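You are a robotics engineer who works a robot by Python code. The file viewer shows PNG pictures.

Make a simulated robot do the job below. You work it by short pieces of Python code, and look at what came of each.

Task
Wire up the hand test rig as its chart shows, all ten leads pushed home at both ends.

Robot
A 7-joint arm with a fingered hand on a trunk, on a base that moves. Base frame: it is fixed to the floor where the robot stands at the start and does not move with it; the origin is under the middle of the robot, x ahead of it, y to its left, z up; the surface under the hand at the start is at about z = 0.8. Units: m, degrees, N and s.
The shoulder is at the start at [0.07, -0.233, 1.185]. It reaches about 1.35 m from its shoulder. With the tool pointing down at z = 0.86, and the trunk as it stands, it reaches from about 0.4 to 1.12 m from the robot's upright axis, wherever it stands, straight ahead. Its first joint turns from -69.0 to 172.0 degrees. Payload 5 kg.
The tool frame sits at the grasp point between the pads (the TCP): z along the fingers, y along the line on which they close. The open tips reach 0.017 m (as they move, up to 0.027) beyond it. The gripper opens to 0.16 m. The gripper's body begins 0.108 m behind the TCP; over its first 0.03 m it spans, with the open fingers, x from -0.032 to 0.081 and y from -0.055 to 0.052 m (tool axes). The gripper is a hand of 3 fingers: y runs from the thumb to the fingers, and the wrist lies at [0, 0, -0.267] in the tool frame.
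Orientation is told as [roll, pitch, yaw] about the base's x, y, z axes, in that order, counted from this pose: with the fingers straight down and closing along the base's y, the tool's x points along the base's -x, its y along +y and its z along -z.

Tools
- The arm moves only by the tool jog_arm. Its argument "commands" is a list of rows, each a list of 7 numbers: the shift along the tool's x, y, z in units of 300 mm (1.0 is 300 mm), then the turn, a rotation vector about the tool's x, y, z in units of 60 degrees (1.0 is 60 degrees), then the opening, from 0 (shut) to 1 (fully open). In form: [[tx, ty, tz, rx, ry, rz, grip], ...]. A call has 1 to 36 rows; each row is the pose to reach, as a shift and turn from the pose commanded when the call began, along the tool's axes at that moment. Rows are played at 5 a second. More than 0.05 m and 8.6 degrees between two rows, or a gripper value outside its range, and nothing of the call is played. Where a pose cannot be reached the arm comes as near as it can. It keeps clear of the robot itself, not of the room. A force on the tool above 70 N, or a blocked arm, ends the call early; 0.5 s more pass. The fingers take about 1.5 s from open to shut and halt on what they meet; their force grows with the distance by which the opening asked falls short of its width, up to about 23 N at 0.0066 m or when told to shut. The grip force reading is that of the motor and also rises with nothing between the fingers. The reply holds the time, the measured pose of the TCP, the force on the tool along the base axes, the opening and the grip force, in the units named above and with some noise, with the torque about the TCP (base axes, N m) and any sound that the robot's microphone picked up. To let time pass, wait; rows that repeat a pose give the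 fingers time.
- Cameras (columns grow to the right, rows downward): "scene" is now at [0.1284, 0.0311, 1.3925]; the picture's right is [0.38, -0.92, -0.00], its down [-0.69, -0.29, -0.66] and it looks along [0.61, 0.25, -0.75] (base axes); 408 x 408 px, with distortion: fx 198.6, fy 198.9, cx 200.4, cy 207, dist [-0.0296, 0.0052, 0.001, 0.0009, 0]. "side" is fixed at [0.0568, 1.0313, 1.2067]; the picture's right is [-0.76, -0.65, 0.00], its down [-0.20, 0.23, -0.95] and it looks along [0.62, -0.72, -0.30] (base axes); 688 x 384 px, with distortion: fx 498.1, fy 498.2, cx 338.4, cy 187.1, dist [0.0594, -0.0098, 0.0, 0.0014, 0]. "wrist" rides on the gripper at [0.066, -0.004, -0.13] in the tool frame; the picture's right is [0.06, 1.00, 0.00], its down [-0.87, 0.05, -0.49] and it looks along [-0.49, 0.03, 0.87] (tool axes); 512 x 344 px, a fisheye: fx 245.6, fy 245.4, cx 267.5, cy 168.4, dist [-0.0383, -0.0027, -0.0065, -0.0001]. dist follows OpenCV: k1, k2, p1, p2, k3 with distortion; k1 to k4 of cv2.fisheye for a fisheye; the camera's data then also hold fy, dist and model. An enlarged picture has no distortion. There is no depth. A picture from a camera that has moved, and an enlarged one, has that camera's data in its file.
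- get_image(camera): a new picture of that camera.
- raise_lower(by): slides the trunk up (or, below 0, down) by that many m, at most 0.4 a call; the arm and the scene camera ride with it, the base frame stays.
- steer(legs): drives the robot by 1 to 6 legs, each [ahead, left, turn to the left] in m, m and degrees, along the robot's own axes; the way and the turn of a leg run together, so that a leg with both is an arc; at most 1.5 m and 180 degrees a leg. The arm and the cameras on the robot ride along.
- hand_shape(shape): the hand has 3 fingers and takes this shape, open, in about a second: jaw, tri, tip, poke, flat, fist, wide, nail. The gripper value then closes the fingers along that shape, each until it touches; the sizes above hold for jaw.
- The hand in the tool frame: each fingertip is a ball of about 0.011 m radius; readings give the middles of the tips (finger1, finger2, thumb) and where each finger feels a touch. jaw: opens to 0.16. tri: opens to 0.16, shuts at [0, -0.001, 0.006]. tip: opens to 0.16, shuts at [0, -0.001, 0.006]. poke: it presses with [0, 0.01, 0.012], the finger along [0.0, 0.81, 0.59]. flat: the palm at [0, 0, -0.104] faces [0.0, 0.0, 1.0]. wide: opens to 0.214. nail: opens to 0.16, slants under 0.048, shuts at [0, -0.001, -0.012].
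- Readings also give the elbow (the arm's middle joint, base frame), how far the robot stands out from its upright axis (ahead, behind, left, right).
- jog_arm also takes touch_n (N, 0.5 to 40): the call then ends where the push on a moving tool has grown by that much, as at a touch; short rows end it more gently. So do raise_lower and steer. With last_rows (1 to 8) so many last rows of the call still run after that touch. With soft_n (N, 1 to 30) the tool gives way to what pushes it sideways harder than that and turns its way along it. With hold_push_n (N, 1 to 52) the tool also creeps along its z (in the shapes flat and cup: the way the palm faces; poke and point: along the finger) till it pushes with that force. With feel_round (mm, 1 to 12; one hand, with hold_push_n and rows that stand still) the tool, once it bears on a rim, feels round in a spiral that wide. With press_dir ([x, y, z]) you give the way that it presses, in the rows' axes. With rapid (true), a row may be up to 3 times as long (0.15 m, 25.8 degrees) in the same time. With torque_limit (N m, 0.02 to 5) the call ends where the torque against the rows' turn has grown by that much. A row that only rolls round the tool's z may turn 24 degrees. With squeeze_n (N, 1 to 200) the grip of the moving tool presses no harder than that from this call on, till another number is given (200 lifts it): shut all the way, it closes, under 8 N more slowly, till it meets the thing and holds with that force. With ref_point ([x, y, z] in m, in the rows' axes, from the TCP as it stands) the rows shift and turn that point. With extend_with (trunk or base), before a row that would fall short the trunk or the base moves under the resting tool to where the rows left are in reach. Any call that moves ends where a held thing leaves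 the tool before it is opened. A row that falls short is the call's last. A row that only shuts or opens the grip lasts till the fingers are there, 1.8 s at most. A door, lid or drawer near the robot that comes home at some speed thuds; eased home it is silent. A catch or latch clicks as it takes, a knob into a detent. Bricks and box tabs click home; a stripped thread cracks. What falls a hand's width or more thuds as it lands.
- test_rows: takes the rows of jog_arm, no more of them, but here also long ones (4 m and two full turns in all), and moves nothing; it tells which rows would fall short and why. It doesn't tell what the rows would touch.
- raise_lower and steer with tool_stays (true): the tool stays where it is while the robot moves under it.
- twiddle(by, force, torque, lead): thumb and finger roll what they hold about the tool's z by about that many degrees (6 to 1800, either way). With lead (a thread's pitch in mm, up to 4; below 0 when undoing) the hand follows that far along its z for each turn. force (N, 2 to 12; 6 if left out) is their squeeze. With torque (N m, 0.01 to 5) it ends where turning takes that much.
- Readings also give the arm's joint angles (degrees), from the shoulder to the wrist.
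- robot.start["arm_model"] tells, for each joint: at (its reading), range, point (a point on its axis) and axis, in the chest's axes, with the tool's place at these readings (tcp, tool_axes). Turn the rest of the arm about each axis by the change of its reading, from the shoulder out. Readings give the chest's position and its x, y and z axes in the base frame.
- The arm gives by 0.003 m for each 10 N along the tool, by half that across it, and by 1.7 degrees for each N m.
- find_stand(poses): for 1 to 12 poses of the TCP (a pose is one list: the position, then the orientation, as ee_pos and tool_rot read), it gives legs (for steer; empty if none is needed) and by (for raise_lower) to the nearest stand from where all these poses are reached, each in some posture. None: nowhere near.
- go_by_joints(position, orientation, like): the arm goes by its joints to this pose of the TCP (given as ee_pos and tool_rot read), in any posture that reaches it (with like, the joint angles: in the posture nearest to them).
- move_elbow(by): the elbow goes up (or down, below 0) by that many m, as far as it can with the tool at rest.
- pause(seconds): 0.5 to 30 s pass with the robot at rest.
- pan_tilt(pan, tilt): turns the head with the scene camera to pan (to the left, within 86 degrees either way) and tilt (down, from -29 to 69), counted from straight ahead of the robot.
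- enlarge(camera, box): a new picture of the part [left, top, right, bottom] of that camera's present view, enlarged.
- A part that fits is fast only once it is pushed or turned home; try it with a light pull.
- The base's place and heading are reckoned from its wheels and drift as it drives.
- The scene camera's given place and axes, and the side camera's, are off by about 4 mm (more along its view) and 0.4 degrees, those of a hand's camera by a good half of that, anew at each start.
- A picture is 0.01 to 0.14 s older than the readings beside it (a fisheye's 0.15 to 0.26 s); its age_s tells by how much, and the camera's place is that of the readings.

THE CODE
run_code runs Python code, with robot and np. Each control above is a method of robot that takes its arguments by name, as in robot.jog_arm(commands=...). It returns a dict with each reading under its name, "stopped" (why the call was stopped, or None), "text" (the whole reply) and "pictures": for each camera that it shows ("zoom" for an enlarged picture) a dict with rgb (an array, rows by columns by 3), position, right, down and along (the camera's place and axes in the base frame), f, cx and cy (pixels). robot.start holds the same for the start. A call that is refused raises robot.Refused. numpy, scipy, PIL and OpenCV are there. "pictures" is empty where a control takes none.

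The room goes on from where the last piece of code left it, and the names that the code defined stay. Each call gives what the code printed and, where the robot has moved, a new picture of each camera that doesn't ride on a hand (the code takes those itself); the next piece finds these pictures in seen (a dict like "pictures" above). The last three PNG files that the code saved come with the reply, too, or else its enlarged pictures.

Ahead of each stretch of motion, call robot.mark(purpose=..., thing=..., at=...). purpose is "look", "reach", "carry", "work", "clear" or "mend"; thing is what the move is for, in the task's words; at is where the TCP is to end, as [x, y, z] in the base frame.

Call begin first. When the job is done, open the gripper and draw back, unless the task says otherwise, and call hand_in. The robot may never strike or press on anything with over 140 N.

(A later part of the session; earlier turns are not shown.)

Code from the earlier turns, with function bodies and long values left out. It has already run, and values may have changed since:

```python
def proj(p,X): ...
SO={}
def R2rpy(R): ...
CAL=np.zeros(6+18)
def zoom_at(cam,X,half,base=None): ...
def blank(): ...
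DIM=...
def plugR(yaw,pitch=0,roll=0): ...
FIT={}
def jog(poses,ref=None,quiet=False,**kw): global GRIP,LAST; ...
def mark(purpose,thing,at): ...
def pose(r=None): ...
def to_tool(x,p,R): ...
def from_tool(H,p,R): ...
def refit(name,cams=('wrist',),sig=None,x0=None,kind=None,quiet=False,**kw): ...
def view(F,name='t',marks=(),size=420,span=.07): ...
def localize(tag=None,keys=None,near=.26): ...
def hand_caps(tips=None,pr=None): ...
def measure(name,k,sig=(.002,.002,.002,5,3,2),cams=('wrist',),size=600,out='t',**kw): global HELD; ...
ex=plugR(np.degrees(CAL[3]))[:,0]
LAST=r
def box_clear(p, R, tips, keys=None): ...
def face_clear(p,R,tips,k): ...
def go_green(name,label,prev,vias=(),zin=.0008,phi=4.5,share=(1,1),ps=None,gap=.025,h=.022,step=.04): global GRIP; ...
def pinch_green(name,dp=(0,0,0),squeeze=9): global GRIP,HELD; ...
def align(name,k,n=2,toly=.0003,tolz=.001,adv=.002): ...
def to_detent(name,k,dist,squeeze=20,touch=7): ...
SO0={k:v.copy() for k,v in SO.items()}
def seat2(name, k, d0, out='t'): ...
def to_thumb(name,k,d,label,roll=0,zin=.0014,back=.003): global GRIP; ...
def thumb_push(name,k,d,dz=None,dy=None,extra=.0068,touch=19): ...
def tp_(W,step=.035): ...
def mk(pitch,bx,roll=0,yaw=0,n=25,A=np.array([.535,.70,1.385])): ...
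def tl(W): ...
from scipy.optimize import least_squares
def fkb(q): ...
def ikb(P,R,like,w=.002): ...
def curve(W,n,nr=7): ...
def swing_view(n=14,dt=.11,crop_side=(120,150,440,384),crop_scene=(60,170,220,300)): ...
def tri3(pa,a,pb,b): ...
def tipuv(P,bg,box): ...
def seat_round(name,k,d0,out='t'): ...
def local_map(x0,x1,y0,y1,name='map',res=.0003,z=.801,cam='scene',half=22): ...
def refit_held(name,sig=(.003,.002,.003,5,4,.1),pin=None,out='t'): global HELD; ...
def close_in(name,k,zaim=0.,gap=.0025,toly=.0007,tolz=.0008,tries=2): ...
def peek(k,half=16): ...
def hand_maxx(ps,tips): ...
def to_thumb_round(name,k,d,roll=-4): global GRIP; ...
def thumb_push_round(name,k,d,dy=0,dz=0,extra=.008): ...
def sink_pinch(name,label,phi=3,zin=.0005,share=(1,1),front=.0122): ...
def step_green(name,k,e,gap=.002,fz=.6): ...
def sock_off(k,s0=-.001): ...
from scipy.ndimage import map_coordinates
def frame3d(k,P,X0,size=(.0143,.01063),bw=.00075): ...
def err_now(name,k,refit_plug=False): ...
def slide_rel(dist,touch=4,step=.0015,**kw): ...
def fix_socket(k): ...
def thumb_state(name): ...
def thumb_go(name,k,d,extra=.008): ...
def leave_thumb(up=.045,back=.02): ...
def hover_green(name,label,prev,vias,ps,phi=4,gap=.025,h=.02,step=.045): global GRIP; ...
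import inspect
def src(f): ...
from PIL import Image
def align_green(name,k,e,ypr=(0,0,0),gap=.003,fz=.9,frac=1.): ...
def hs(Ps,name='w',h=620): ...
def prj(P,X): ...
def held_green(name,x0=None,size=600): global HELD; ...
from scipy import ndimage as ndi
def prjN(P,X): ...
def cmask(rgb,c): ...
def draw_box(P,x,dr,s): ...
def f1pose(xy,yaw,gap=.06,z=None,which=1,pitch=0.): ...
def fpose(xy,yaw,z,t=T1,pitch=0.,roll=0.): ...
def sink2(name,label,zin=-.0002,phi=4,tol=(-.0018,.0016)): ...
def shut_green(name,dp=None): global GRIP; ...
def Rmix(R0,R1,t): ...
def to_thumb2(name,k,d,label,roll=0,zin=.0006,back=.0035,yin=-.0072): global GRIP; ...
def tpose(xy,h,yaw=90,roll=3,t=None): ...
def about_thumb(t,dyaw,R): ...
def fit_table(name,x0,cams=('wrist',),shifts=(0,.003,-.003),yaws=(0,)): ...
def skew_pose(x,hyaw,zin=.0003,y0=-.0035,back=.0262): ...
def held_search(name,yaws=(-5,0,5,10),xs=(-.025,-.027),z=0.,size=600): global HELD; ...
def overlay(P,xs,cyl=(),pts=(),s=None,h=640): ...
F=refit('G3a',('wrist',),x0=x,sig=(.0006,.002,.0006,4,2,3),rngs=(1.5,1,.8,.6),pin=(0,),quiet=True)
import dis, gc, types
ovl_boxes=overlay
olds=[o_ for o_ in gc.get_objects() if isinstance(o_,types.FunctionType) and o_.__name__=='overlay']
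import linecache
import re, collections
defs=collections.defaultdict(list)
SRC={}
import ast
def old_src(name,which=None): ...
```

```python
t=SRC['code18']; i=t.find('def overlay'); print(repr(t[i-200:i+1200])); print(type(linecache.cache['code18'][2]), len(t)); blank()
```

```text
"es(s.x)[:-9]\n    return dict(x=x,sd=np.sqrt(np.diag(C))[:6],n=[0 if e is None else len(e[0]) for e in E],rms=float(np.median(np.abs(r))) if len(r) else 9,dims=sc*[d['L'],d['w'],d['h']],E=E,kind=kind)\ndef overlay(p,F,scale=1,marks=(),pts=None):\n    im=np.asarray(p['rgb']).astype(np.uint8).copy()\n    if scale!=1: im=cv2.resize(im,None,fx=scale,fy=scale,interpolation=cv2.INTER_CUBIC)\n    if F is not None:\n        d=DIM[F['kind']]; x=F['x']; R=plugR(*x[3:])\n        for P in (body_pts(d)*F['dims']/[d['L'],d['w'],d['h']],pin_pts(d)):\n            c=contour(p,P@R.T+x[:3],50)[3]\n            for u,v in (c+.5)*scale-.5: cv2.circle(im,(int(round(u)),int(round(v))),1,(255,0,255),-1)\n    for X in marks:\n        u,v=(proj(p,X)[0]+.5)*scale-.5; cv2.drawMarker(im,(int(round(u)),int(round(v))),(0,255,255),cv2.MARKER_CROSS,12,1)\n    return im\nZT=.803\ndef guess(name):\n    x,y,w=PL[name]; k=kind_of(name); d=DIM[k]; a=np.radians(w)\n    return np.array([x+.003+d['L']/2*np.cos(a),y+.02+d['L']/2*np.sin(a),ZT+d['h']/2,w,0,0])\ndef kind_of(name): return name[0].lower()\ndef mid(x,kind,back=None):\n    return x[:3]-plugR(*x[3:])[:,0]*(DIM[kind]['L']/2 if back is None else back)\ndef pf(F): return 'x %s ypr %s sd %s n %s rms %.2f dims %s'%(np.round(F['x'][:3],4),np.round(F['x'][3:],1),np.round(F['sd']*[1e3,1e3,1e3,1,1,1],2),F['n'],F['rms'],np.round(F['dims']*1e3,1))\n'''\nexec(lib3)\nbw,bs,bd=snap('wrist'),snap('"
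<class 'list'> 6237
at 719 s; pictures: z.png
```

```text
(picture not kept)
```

```python
def old_src(name,which=None):
    t=SRC[which or defs[name][-1]]; ms_=list(re.finditer(r'^def %s\(.*\n(?:[ \t]+.*\n|\n)*'%name,t,re.M)); return ms_[-1].group(0)
exec(old_src('overlay','code18'),globals()); view(F,'t',size=600)
for n in ('localize','sock_off','frame3d','tip_err','measure'): print(old_src(n))
```

```text
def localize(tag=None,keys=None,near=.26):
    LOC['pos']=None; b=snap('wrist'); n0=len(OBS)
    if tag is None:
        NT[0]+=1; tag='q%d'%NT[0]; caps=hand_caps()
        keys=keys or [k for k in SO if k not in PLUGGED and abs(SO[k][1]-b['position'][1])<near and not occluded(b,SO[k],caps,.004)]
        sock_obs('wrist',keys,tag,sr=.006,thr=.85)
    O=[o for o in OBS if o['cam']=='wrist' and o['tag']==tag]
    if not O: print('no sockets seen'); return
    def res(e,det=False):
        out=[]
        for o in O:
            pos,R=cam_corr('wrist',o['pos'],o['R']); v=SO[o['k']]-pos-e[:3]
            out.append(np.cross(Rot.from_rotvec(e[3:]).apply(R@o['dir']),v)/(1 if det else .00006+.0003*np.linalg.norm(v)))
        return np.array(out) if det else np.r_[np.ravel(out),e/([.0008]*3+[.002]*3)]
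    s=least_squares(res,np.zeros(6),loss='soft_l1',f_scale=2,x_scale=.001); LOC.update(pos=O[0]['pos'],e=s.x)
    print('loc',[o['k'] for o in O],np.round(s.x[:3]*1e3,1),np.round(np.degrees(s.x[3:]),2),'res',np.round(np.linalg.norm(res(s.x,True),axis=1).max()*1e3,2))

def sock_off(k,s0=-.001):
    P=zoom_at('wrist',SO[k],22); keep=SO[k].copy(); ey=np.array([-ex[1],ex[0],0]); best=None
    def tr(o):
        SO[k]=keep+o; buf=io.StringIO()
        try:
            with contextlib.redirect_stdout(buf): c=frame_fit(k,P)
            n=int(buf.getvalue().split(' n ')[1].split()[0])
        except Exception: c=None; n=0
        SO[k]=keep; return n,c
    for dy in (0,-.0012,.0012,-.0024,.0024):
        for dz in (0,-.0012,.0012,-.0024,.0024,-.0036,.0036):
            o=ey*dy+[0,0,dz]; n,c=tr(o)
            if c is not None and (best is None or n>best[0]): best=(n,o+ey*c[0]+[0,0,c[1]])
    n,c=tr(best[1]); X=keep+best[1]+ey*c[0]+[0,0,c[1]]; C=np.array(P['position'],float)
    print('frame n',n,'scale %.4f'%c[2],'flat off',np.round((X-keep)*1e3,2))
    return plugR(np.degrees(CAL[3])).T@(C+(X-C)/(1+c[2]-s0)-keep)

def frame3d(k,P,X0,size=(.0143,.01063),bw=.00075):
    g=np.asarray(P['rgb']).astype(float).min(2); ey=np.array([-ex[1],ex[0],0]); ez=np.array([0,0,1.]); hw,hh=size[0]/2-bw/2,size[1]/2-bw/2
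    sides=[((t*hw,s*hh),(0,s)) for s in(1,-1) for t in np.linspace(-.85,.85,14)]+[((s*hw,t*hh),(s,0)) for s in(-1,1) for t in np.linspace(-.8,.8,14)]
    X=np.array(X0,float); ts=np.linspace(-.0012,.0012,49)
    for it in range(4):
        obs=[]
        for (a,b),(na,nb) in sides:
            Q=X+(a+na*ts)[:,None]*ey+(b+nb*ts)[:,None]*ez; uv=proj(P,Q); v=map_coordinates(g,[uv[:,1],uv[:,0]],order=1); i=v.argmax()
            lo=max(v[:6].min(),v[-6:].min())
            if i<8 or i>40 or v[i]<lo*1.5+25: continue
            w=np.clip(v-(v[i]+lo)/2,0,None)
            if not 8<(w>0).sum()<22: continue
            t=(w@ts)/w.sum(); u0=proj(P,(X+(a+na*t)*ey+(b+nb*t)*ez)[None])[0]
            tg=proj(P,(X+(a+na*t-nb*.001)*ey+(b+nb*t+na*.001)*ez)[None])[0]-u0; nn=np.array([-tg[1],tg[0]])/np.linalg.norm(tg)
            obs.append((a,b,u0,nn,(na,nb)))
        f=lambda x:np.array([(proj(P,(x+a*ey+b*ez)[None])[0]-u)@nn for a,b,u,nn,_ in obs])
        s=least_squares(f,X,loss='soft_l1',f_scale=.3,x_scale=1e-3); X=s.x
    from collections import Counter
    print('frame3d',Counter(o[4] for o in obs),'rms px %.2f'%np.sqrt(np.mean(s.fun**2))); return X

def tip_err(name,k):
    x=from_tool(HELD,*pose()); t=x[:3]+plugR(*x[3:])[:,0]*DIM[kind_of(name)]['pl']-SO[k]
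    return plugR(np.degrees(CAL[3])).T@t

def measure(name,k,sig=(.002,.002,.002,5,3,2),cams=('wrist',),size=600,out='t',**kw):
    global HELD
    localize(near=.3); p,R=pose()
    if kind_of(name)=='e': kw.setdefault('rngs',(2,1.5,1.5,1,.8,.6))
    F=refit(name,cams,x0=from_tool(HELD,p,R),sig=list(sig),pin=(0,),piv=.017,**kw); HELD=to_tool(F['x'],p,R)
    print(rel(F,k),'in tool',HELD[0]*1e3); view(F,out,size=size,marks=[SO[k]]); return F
at 719 s; pictures: t.png
```

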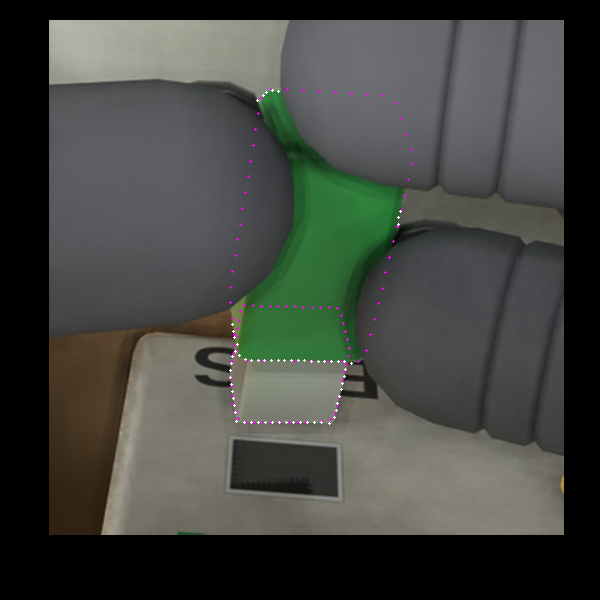

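```python
def slot3d(k,P,X0,size=(.0128,.00913),sig=None):
    g=np.asarray(P['rgb']).astype(float).mean(2); gr=cmask(P['rgb'],'g'); ey=np.array([-ex[1],ex[0],0]); ez=np.array([0,0,1.]); hw,hh=size[0]/2,size[1]/2
    sides=[((t*hw,s*hh),(0,s)) for s in(1,-1) for t in np.linspace(-.85,.85,14)]+[((s*hw,t*hh),(s,0)) for s in(-1,1) for t in np.linspace(-.8,.8,14)]
    X=np.array(X0,float)
    for it,rng in enumerate((.002,.0012,.0007,.0006)):
        ts=np.linspace(-rng,rng,61); obs=[]
        for (a,b),(na,nb) in sides:
            Q=X+(a+na*ts)[:,None]*ey+(b+nb*ts)[:,None]*ez; uv=proj(P,Q); v=map_coordinates(g,[uv[:,1],uv[:,0]],order=1); dv=np.gradient(ndi.gaussian_filter1d(v,1)); i=dv.argmax()
            if i<4 or i>56: continue
            lo,hi=v[:i].min(),v[i:].max()
            if lo>75 or hi<lo+45: continue
            w=np.clip(dv-dv[i]*.4,0,None); t=(w@ts)/w.sum(); u0=proj(P,(X+(a+na*t)*ey+(b+nb*t)*ez)[None])[0]
            tg=proj(P,(X+(a+na*t-nb*.001)*ey+(b+nb*t+na*.001)*ez)[None])[0]-u0; nn=np.array([-tg[1],tg[0]])/np.linalg.norm(tg); obs.append((a,b,u0,nn,(na,nb)))
        def f(x):
            r_=[(proj(P,(x+a*ey+b*ez)[None])[0]-u)@nn for a,b,u,nn,_ in obs]
            return np.r_[r_,(x-X0)@ex/(sig or 1.)]
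        s=least_squares(f,X,loss='soft_l1',f_scale=.3,x_scale=1e-3); X=s.x
    print('slot3d',collections.Counter(o[4] for o in obs),'med px %.2f'%np.median(abs(s.fun)),'off',np.round((X-SO0[k])*1e3,2)); return X
def err_dark(name,k,sig=.001):
    P=zoom_at('wrist',SO[k]+[-.003,0,0],16); X=slot3d(k,P,SO[k],sig=sig)
    e=tip_err(name,k)-plugR(np.degrees(CAL[3])).T@(X-SO[k]); print(' tip',np.round(e*1e3,2)); hs([P],'w',600); return e
e=err_dark('G3a','D_BUS',sig=None); e=err_dark('G3a','D_BUS')
align_green('G3a','D_BUS',e,ypr=(-.4,-1.,-2.2),gap=.0052,fz=.85)
measure('G3a','D_BUS',sig=(.001,.002,.001,4,2,2)); e=err_dark('G3a','D_BUS')
```

```text
slot3d Counter({(0, 1): 14, (0, -1): 14, (-1, 0): 14, (1, 0): 14}) med px 0.36 off [-2.18 -0.21  2.37]
 tip [-5.26 -1.18 -5.21]
slot3d Counter({(0, 1): 14, (0, -1): 14, (-1, 0): 14, (1, 0): 14}) med px 0.42 off [-2.16 -0.21  2.35]
 tip [-5.28 -1.18 -5.19]
move [-0.2748 -1.1153  1.1641] [ 7.0153 -6.2255  4.8122]
  ee_pos: [0.7796, 0.1992, 0.844] | tool_rot: [6.8, -6.5, 4.9] | ft_force: [-0.7, 0.6, -0.8] | mean force: [0.1, 0.58, -0.4] | torque: [0.0, 0.03, -0.01] | finger_gap: 0.0033 | grasp_force: 11.3 | fingertips: [[0.0151, 0.0076, -0.0149], [-0.0148, 0.0155, -0.01], [0.0005, -0.0128, -0.0132]] | touch: [-, [-0.0096, 0.0095, 0.0], [-0.0069, -0.0051, -0.002]] | joint angles: [74.4, 47.5, -100.2, 93.4, -59.3, -10.8, 37.7] | joints allow a turn about the tool's z of: [140.0, -220.0]
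loc ['D_BUS'] [-0.3  0.8 -0.1] [0.03 0.02 0.04] res 0.02
G3a x [0.8065 0.2006 0.8388] ypr [-0.3 -0.6 -3. ] sd [0.35 0.09 0.37 0.22 0.41 0.66] n [(0, 0, 30), (0, 1, 31)] rms 0.16 dims [29.4 14.8 12.1] pl 12.5
tip-D_BUS [-6.62 -0.66 -0.04] mm, ypr [-0.6 -0.6 -3. ] in tool [-26.4311  -1.639    6.1985]
slot3d Counter({(0, 1): 14, (-1, 0): 14, (1, 0): 14, (0, -1): 1}) med px 0.19 off [-1.88 -0.47  1.63]
 tip [-4.74 -0.2  -1.67]
at 720 s; pictures: scene, side, t.png, w.png
```

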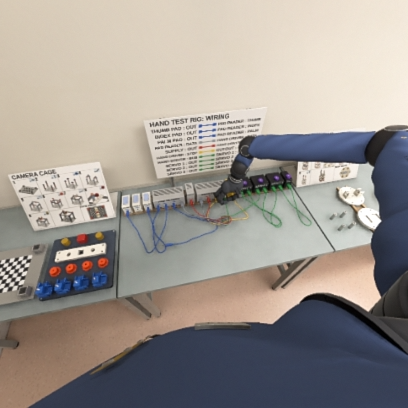

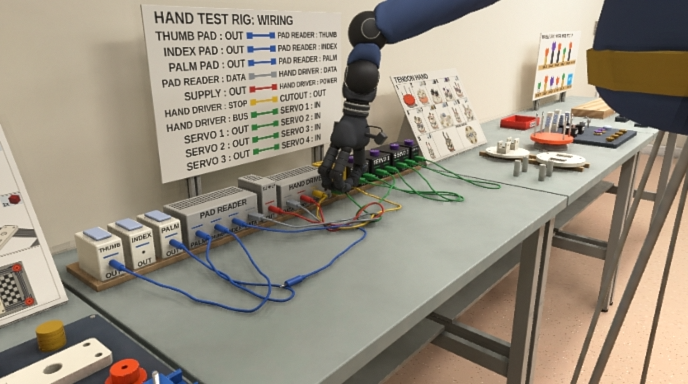

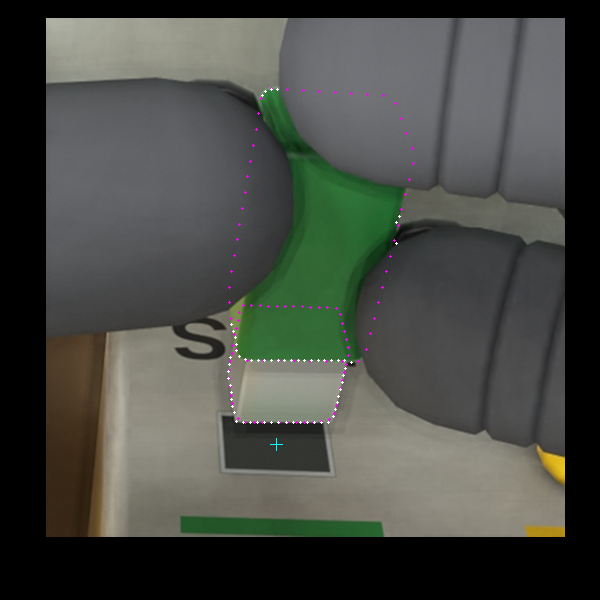

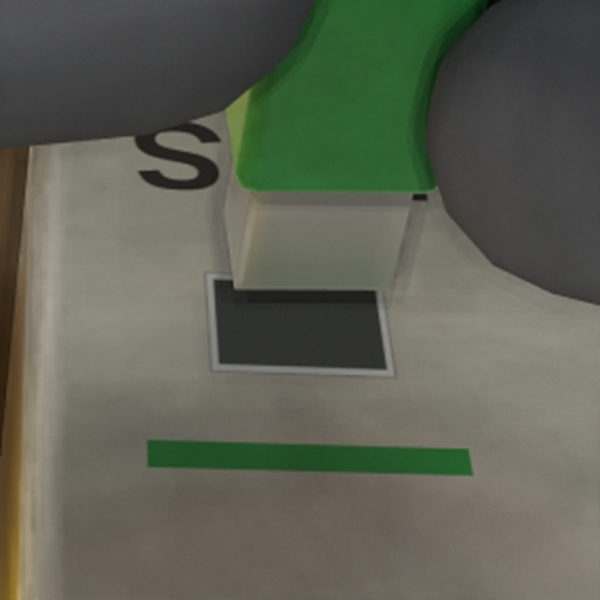

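```python
x0=FIT['G3a']['x'].copy()
P=zoom_at('side',x0[:3]-[.008,-.018,0],13)
print(np.array([(prjN(P,x0[:3]+.001*e_)-prjN(P,x0[:3]))*(800/P['rgb'].shape[0]) for e_ in np.eye(3)]).T)
DIMy=DIM['y']; print(DIMy)
Image.fromarray(ovl_boxes(P,[x0],['D_STOP'],[SO0['D_BUS']+[0,a_,b_] for a_ in(-.00715,.00715) for b_ in(-.0053,.0053)],h=800)).save('w.png')
```

```text
[[ -9.6584  -8.5839  -0.0628]
 [ -2.6035   3.0277 -12.2933]]
{'L': 0.0305, 'w': 0.015, 'h': 0.015, 'pl': 0.0289, 'pw': 0.00635, 'ph': 0.00635, 'rd': True}
at 720 s; pictures: w.png
```

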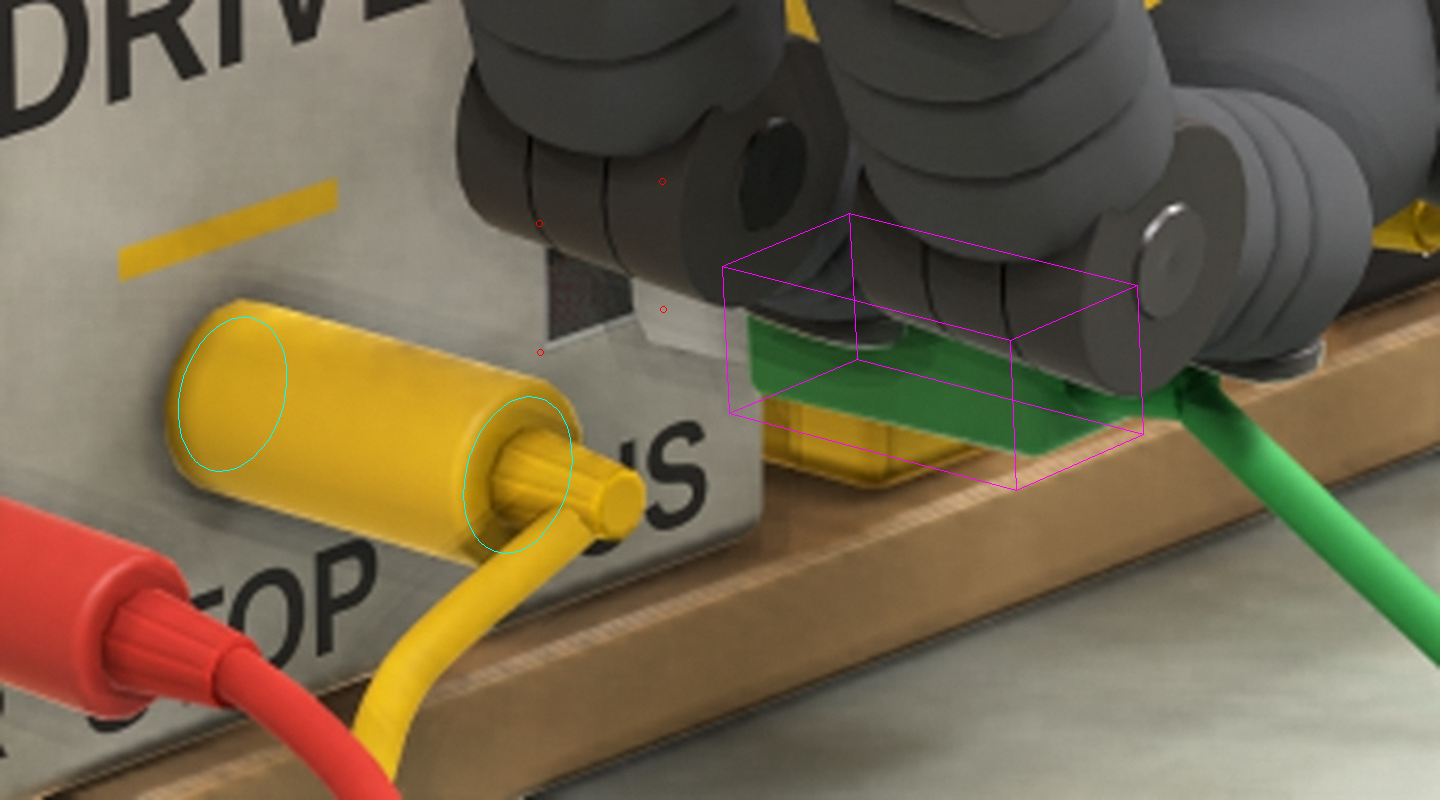

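```python
p,R=pose(); cam=np.array(zoom_at('wrist',x0[:3],20)['position']); u=(cam-x0[:3])/np.linalg.norm(cam-x0[:3]); print(u)
x=x0.copy(); x[:3]+=u*.0025; x[4]=-1.5
F=refit('G3a',('wrist',),x0=x,sig=(.002,.002,.00005,3,.5,2),rngs=(1.5,1,.8,.6),pin=(0,),quiet=True); FIT['G3a']=F; HELD=to_tool(F['x'],p,R); print(F['x'],HELD[0]*1e3,R2rpy(HELD[1]),F['rms'],F['n'])
def err_dark(name,k,sig=.00005):
    localize(near=.3); P=zoom_at('wrist',SO[k]+[-.003,0,0],16); X=slot3d(k,P,SO[k],sig=sig)
    e=tip_err(name,k)-plugR(np.degrees(CAL[3])).T@(X-SO[k]); print(' tip',np.round(e*1e3,2)); hs([P],'w',600); return e
e=err_dark('G3a','D_BUS')
q=p+[-e[0]-.0035,-e[1]*.6,-e[2]-.0003]; print((q-p)*1e3)
jog([((p+q)/2,R,0),(q,R,0),(q,R,0),(q,R,0)],quiet=True); e=err_dark('G3a','D_BUS')
x0=from_tool(HELD,*pose()); P=zoom_at('side',x0[:3]-[.004,-.012,0],11)
Image.fromarray(ovl_boxes(P,[x0],[],[SO0['D_BUS']+[0,a_,b_] for a_ in(-.00715,.00715) for b_ in(-.0053,.0053)],h=600)).save('t.png')
```

```text
[-0.6442 -0.1706  0.7456]
[ 0.8048  0.2002  0.8406 -0.3398 -1.3399 -2.8147] [-24.8943  -1.6252   4.15  ] [10.2867  6.9879  6.3045] 0.26344040523506246 [(0, 0, 30), (0, 1, 31)]
loc ['D_BUS'] [-0.3  0.8 -0.1] [0.03 0.02 0.04] res 0.02
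slot3d Counter({(0, 1): 14, (-1, 0): 14, (1, 0): 14, (0, -1): 1}) med px 0.84 off [-0.01 -0.06 -0.13]
 tip [-8.33 -0.97  1.78]
[ 4.8321  0.5839 -2.0776]
no sockets seen
slot3d Counter({(0, 1): 14, (-1, 0): 14, (1, 0): 9, (0, -1): 1}) med px 0.19 off [-0.   -0.88 -0.03]
 tip [-3.4  -0.26 -0.09]
at 721 s; pictures: scene, side, w.png, t.png
```

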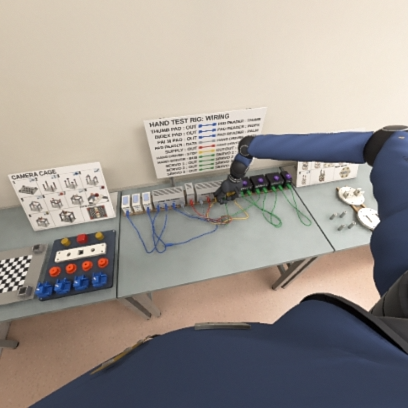

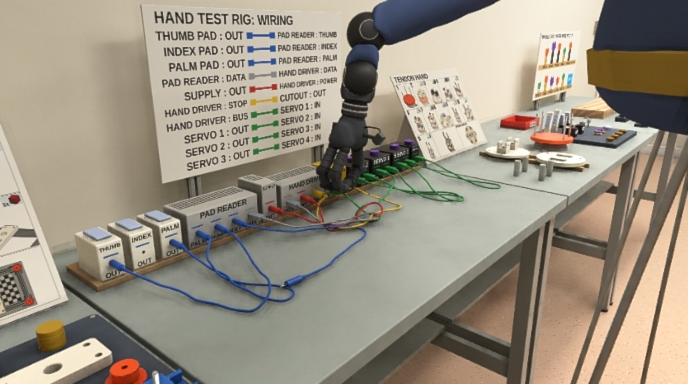

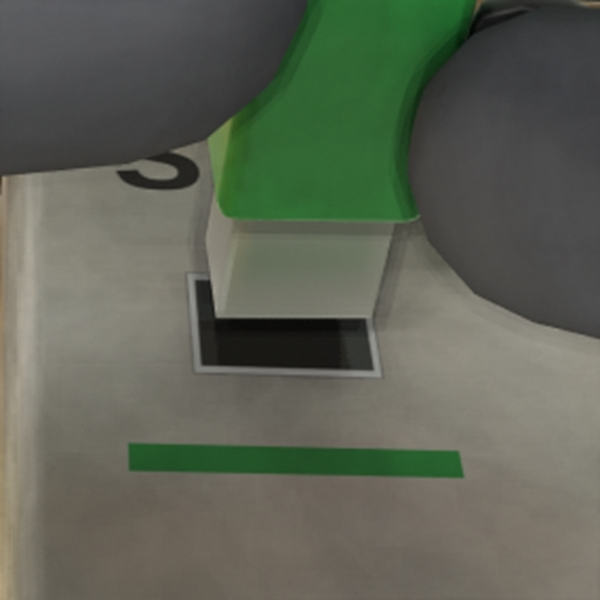

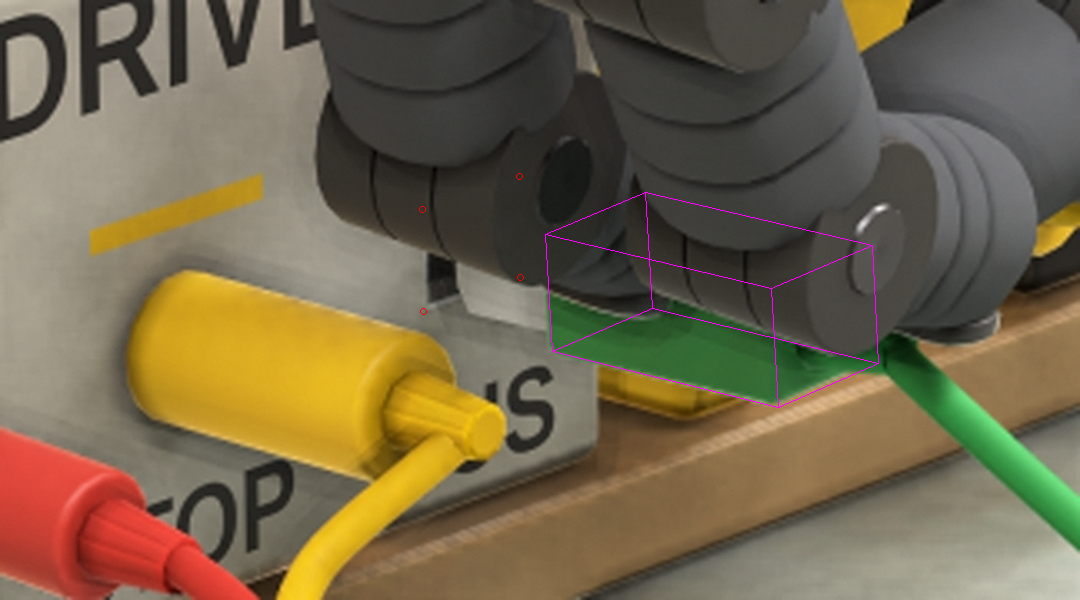

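```python
mark('work','green lead 4, second plug',SO['D_BUS']+[-.03,0,0])
p,R=pose(); n=8
r=jog([(p+ex*.012*(i+1)/n+[0,.0001,0],R,0) for i in range(n)],touch_n=4.5,squeeze_n=13)
P=zoom_at('wrist',SO['D_BUS']+[-.006,0,0],22); P2=zoom_at('side',SO0['D_BUS']+[-.016,.008,0],11); hs([P,P2],'w',560)
```

```text
ee_pos: [0.7899, 0.1993, 0.8412] | tool_rot: [6.9, -6.4, 4.9] | ft_force: [-0.8, -0.5, 0.0] | torque: [0.0, 0.01, -0.01] | finger_gap: 0.0011 | grasp_force: 13.1 | fingertips: [[0.0152, 0.0051, -0.0149], [-0.0149, 0.0171, -0.0087], [-0.0004, -0.0122, -0.0136]] | touch: [-, [-0.0093, 0.011, 0.0003], [-0.0067, -0.0027, -0.0031]] | joint angles: [74.3, 46.8, -99.9, 91.8, -59.3, -10.2, 37.0] | joints allow a turn about the tool's z of: [140.0, -220.0] | stopped in row 6: the force on the tool changed by as much as was asked; the commanded pose now lies on the row's line, as far along as the tool got
at 723 s; pictures: scene, side, w.png
```

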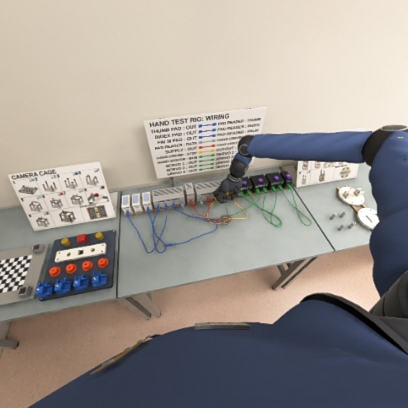

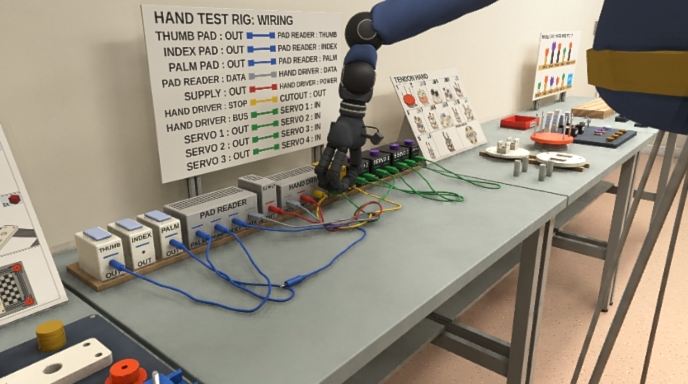

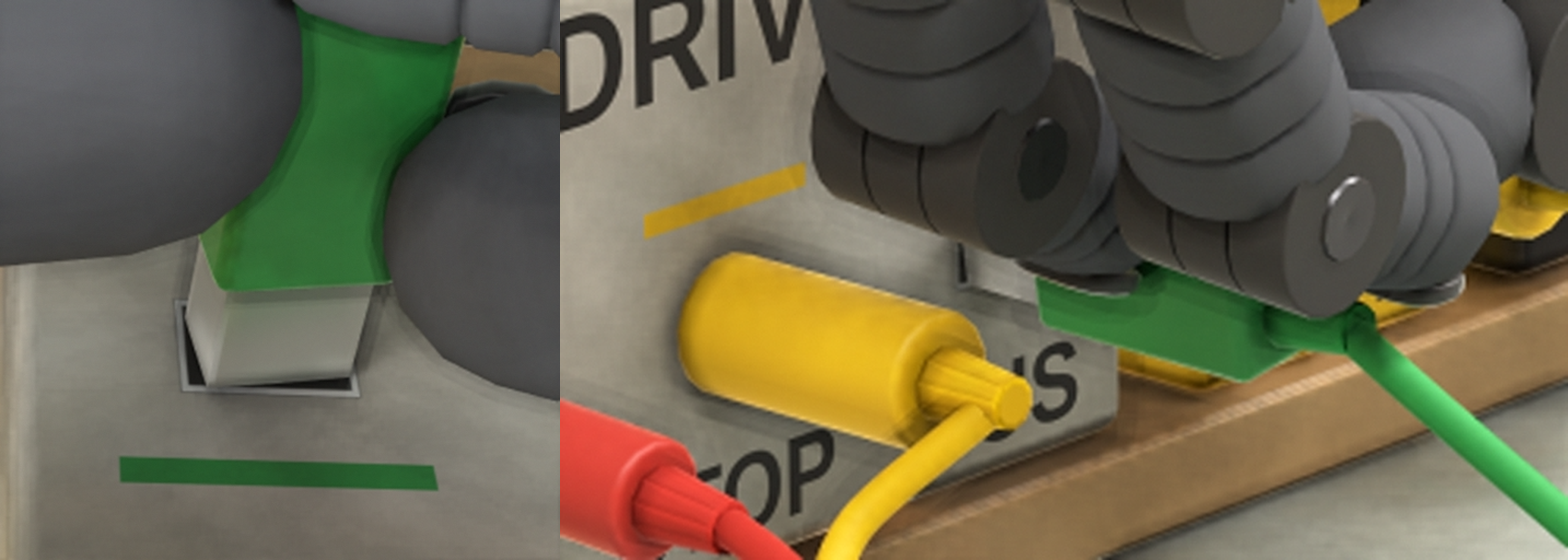

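```python
p,R=pose(); P=zoom_at('wrist',SO['D_BUS']+[-.003,0,0],16)
SO['D_BUS']=SO0['D_BUS']+[0,-.0008,0]
best=None
for d0 in (0,.0012,.0025):
    x=np.r_[SO['D_BUS']+ex*(d0-.0125),-1,-1.5,-8]
    F=refit('G3a',('wrist',),x0=x,sig=(.003,.002,.0003,4,2,4),rngs=(2,1.5,1,.8,.6),pin=(0,),quiet=True); sc=sum(n[2] for n in F['n'])/(.3+F['rms']); print(F['x'],F['rms'],F['n'])
    if best is None or sc>best[0]: best=(sc,F)
F=best[1]; FIT['G3a']=F; HELD=to_tool(F['x'],p,R); print(HELD[0]*1e3,R2rpy(HELD[1]),tip_err('G3a','D_BUS')*1e3); view(F,'t',size=700,marks=[SO['D_BUS']])
x0=F['x']; P=zoom_at('side',x0[:3]-[.004,-.012,0],11)
Image.fromarray(ovl_boxes(P,[x0],[],[SO['D_BUS']+[0,a_,b_] for a_ in(-.00715,.00715) for b_ in(-.0053,.0053)],h=700)).save('w.png')
```

```text
[  0.8157   0.2013   0.8389  -1.3589   2.8611 -10.047 ] 0.22222344267888686 [(0, 0, 22), (0, 1, 34)]
[ 0.8157  0.2013  0.8388 -1.3251  2.8566 -9.9615] 0.2099281304990448 [(0, 0, 23), (0, 1, 34)]
[  0.8156   0.2013   0.8388  -1.3256   2.8422 -10.3275] 0.2564096884127449 [(0, 0, 22), (0, 1, 34)]
[-25.0358  -0.9555   5.5703] [17.5009  2.6634  6.6896] [2.4951 0.5192 0.7304]
at 723 s; pictures: t.png, w.png
```

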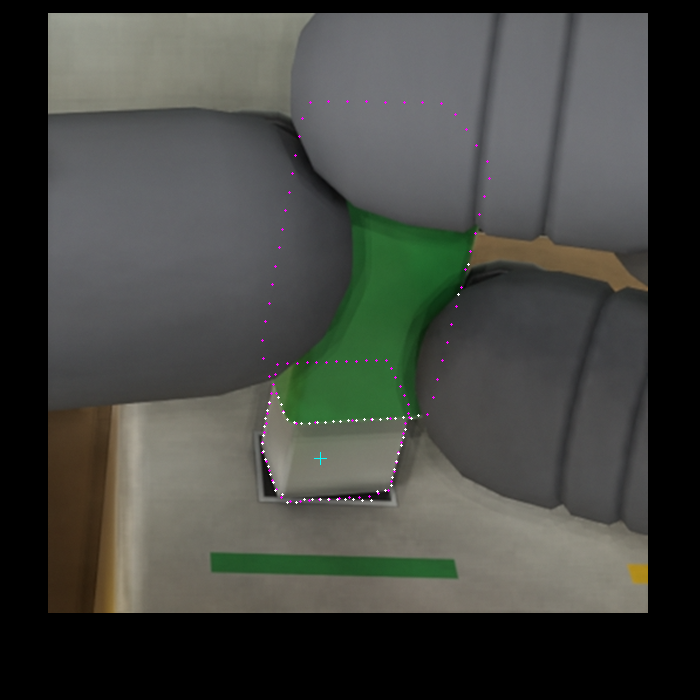

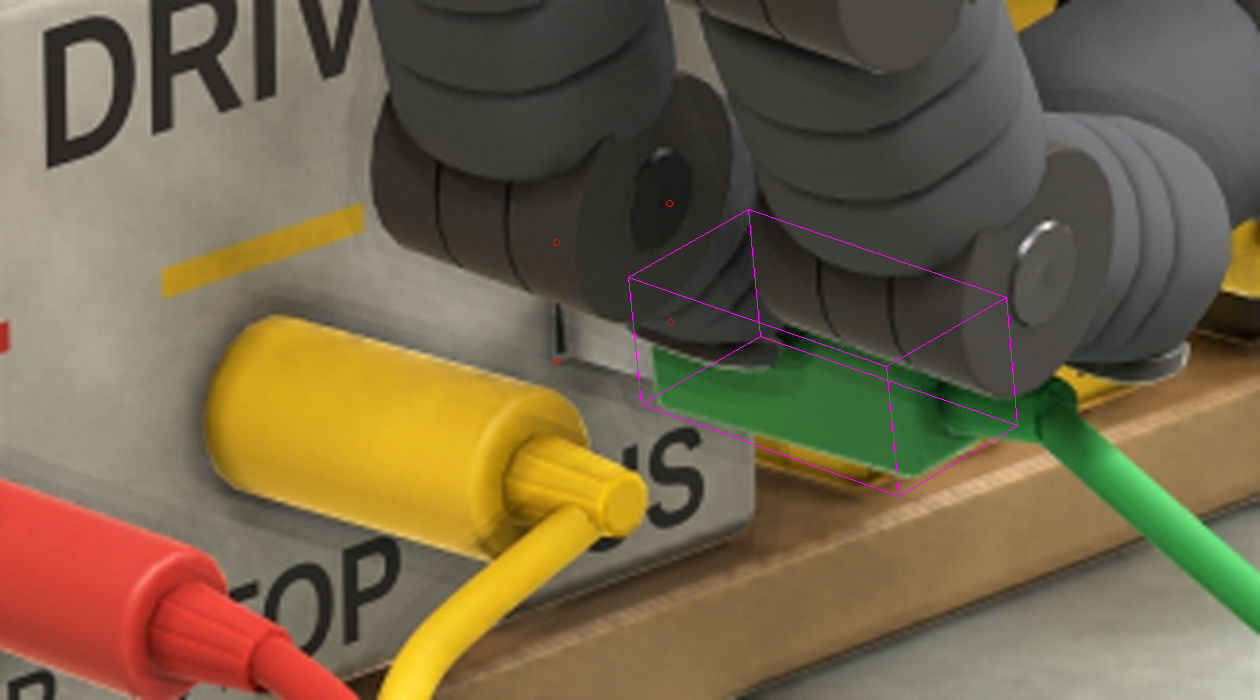

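```python
tips=np.array(LAST['fingertips']); p,R=pose(); tip=SO['D_BUS']+ex*.001
def cyl_clear(p,R,tips,k,r=.0075,L=.0305):
    best=1
    for a_,b_,rr in hand_caps(tips,(p,R)):
        Q=a_+np.linspace(0,1,40)[:,None]*(b_-a_)-SO0[k]; rad=np.hypot(Q[:,1],Q[:,2])
        d1=np.hypot(np.maximum(-L-Q[:,0],0),np.maximum(rad-r,0)); d2=np.hypot(np.maximum(-L-.012-Q[:,0],0),rad)-.004
        best=min(best,(np.minimum(d1,d2)-rr).min())
    return round(best*1e3,1)
for dr_ in (0,3,5,7):
    D=plugR(0,0,dr_); q=tip+D@(p-tip)
    print(dr_,[cyl_clear(q+ex*t,D@R,tips,'CUT') for t in (0,.003,.006)],face_clear(q+ex*.006,D@R,tips,'D_BUS'))
P=zoom_at('scene',SO0['CUT']+[-.03,.015,0],7); P2=zoom_at('wrist',SO0['CUT']+[-.03,.0,0],60); hs([P,P2],'w',620)
```

```text
0 [np.float64(1.2), np.float64(0.9), np.float64(0.9)] 6.2
3 [np.float64(-0.9), np.float64(-1.3), np.float64(-1.3)] 6.2
5 [np.float64(-2.3), np.float64(-2.7), np.float64(-2.7)] 6.2
7 [np.float64(-3.6), np.float64(-4.1), np.float64(-4.1)] 6.2
at 723 s; pictures: w.png
```

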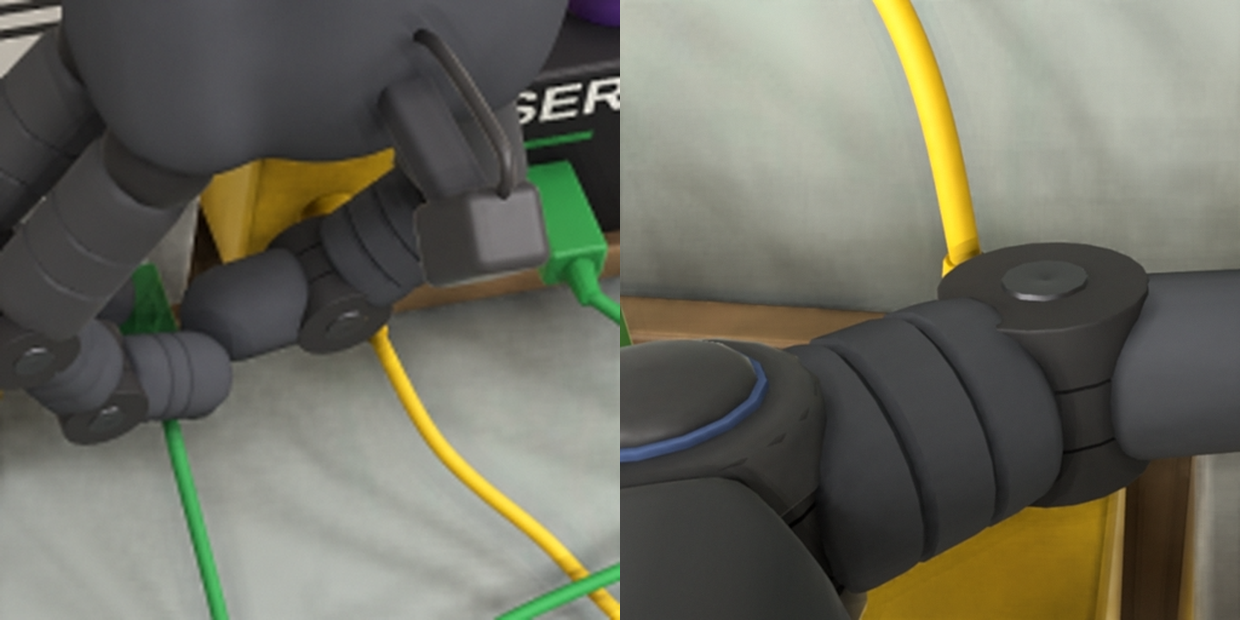

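```python
p,R=pose(); r=jog([(p,R,0),(p,R,0)],squeeze_n=8)
def fit_at_slot(d0s=(0,.0015,.003),rolls=(-9,-4)):
    global HELD
    p,R=pose(); best=None
    for d0 in d0s:
      for ro in rolls:
        x=np.r_[SO['D_BUS']+ex*(d0-.0125),-1,0,ro]
        F=refit('G3a',('wrist',),x0=x,sig=(.003,.002,.0003,4,2,4),rngs=(2,1.5,1,.8,.6),pin=(0,),quiet=True); sc=sum(n[2] for n in F['n'])/(.3+F['rms'])
        if best is None or sc>best[0]: best=(sc,F)
    F=best[1]; FIT['G3a']=F; HELD=to_tool(F['x'],p,R); print(F['x'],F['rms'],F['n'],HELD[0]*1e3,R2rpy(HELD[1]),tip_err('G3a','D_BUS')*1e3)
    P=zoom_at('wrist',SO['D_BUS']+[-.006,0,0],22); P2=zoom_at('side',SO0['D_BUS']+[-.016,.008,0],11); hs([P,P2],'w',560)
fit_at_slot()
```

```text
ee_pos: [0.7897, 0.1993, 0.8413] | tool_rot: [6.9, -6.4, 4.9] | ft_force: [-0.4, -0.7, -0.7] | mean force: [-0.19, -0.21, -0.05] | torque: [0.0, 0.04, -0.01] | finger_gap: 0.0006 | grasp_force: 8.2 | fingertips: [[0.0152, 0.006, -0.0144], [-0.0149, 0.0171, -0.0087], [0.0006, -0.0133, -0.0127]] | touch: [-, [-0.0092, 0.0098, 0.0014], [-0.0064, -0.0048, -0.0008]] | joint angles: [74.3, 46.8, -99.9, 91.8, -59.3, -10.2, 37.0] | joints allow a turn about the tool's z of: [140.0, -220.0]
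[ 0.8154  0.2014  0.8387 -0.8156  3.8206 -4.3678] 0.17101126317802853 [(0, 0, 26), (0, 1, 32)] [-24.9461  -0.8177   5.7562] [11.8485  1.7736  6.0522] [2.2021 0.7634 0.8586]
at 723 s; pictures: scene, side, w.png
```

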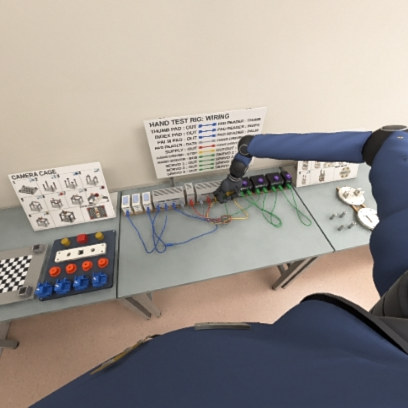

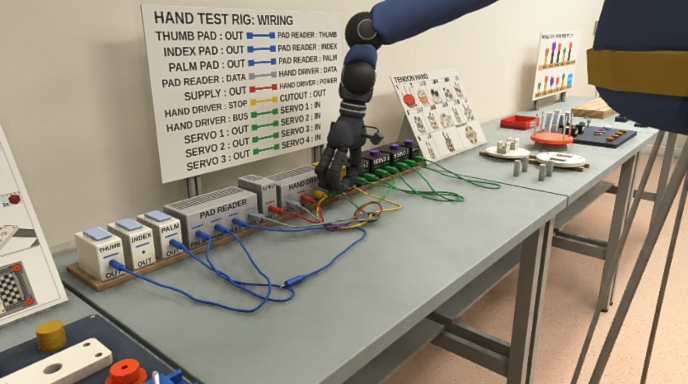

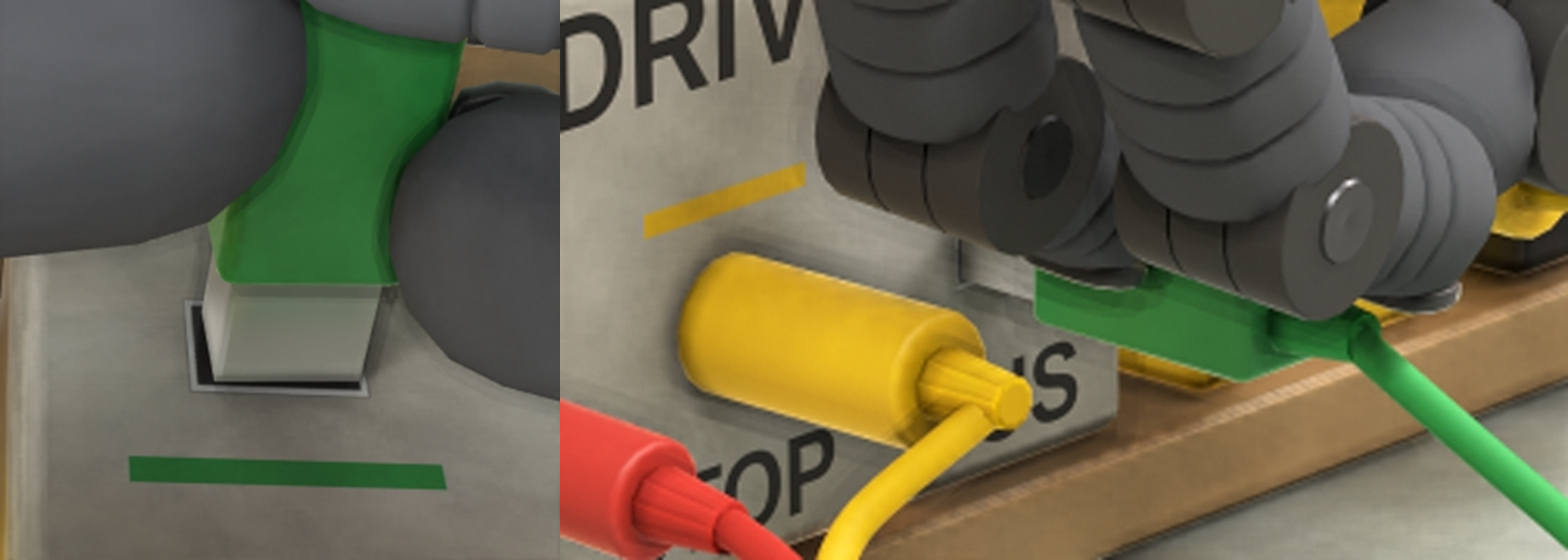

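```python
p,R=pose(); D=plugR(.4,0,1.0); tip=SO['D_BUS']+ex*.001; q=tip+D@(p-tip)+[-.0006,-.0008,0]; Rq=D@R
jog([(q,Rq,0),(q,Rq,0)],quiet=True); fit_at_slot(d0s=(0,.0015),rolls=(-4,))
P=zoom_at('wrist',SO['D_BUS']+[-.003,0,0],16); X=slot3d('D_BUS',P,SO['D_BUS'],sig=.00005); print('rel y',(tip_err('G3a','D_BUS')-(X-SO['D_BUS']))*1e3)
```

```text
[0.8132 0.202  0.8385 0.6193 1.0103 1.5791] 0.18209049621592072 [(0, 0, 25), (0, 1, 31)] [-23.9639  -0.9477   5.068 ] [6.9644 4.9551 5.4421] [0.0288 1.7147 0.0633]
slot3d Counter({(0, 1): 14, (-1, 0): 14, (1, 0): 4, (0, -1): 1}) med px 0.24 off [-0.01  0.65  0.15]
rel y [ 0.0389  0.2631 -0.088 ]
at 724 s; pictures: scene, side, w.png
```

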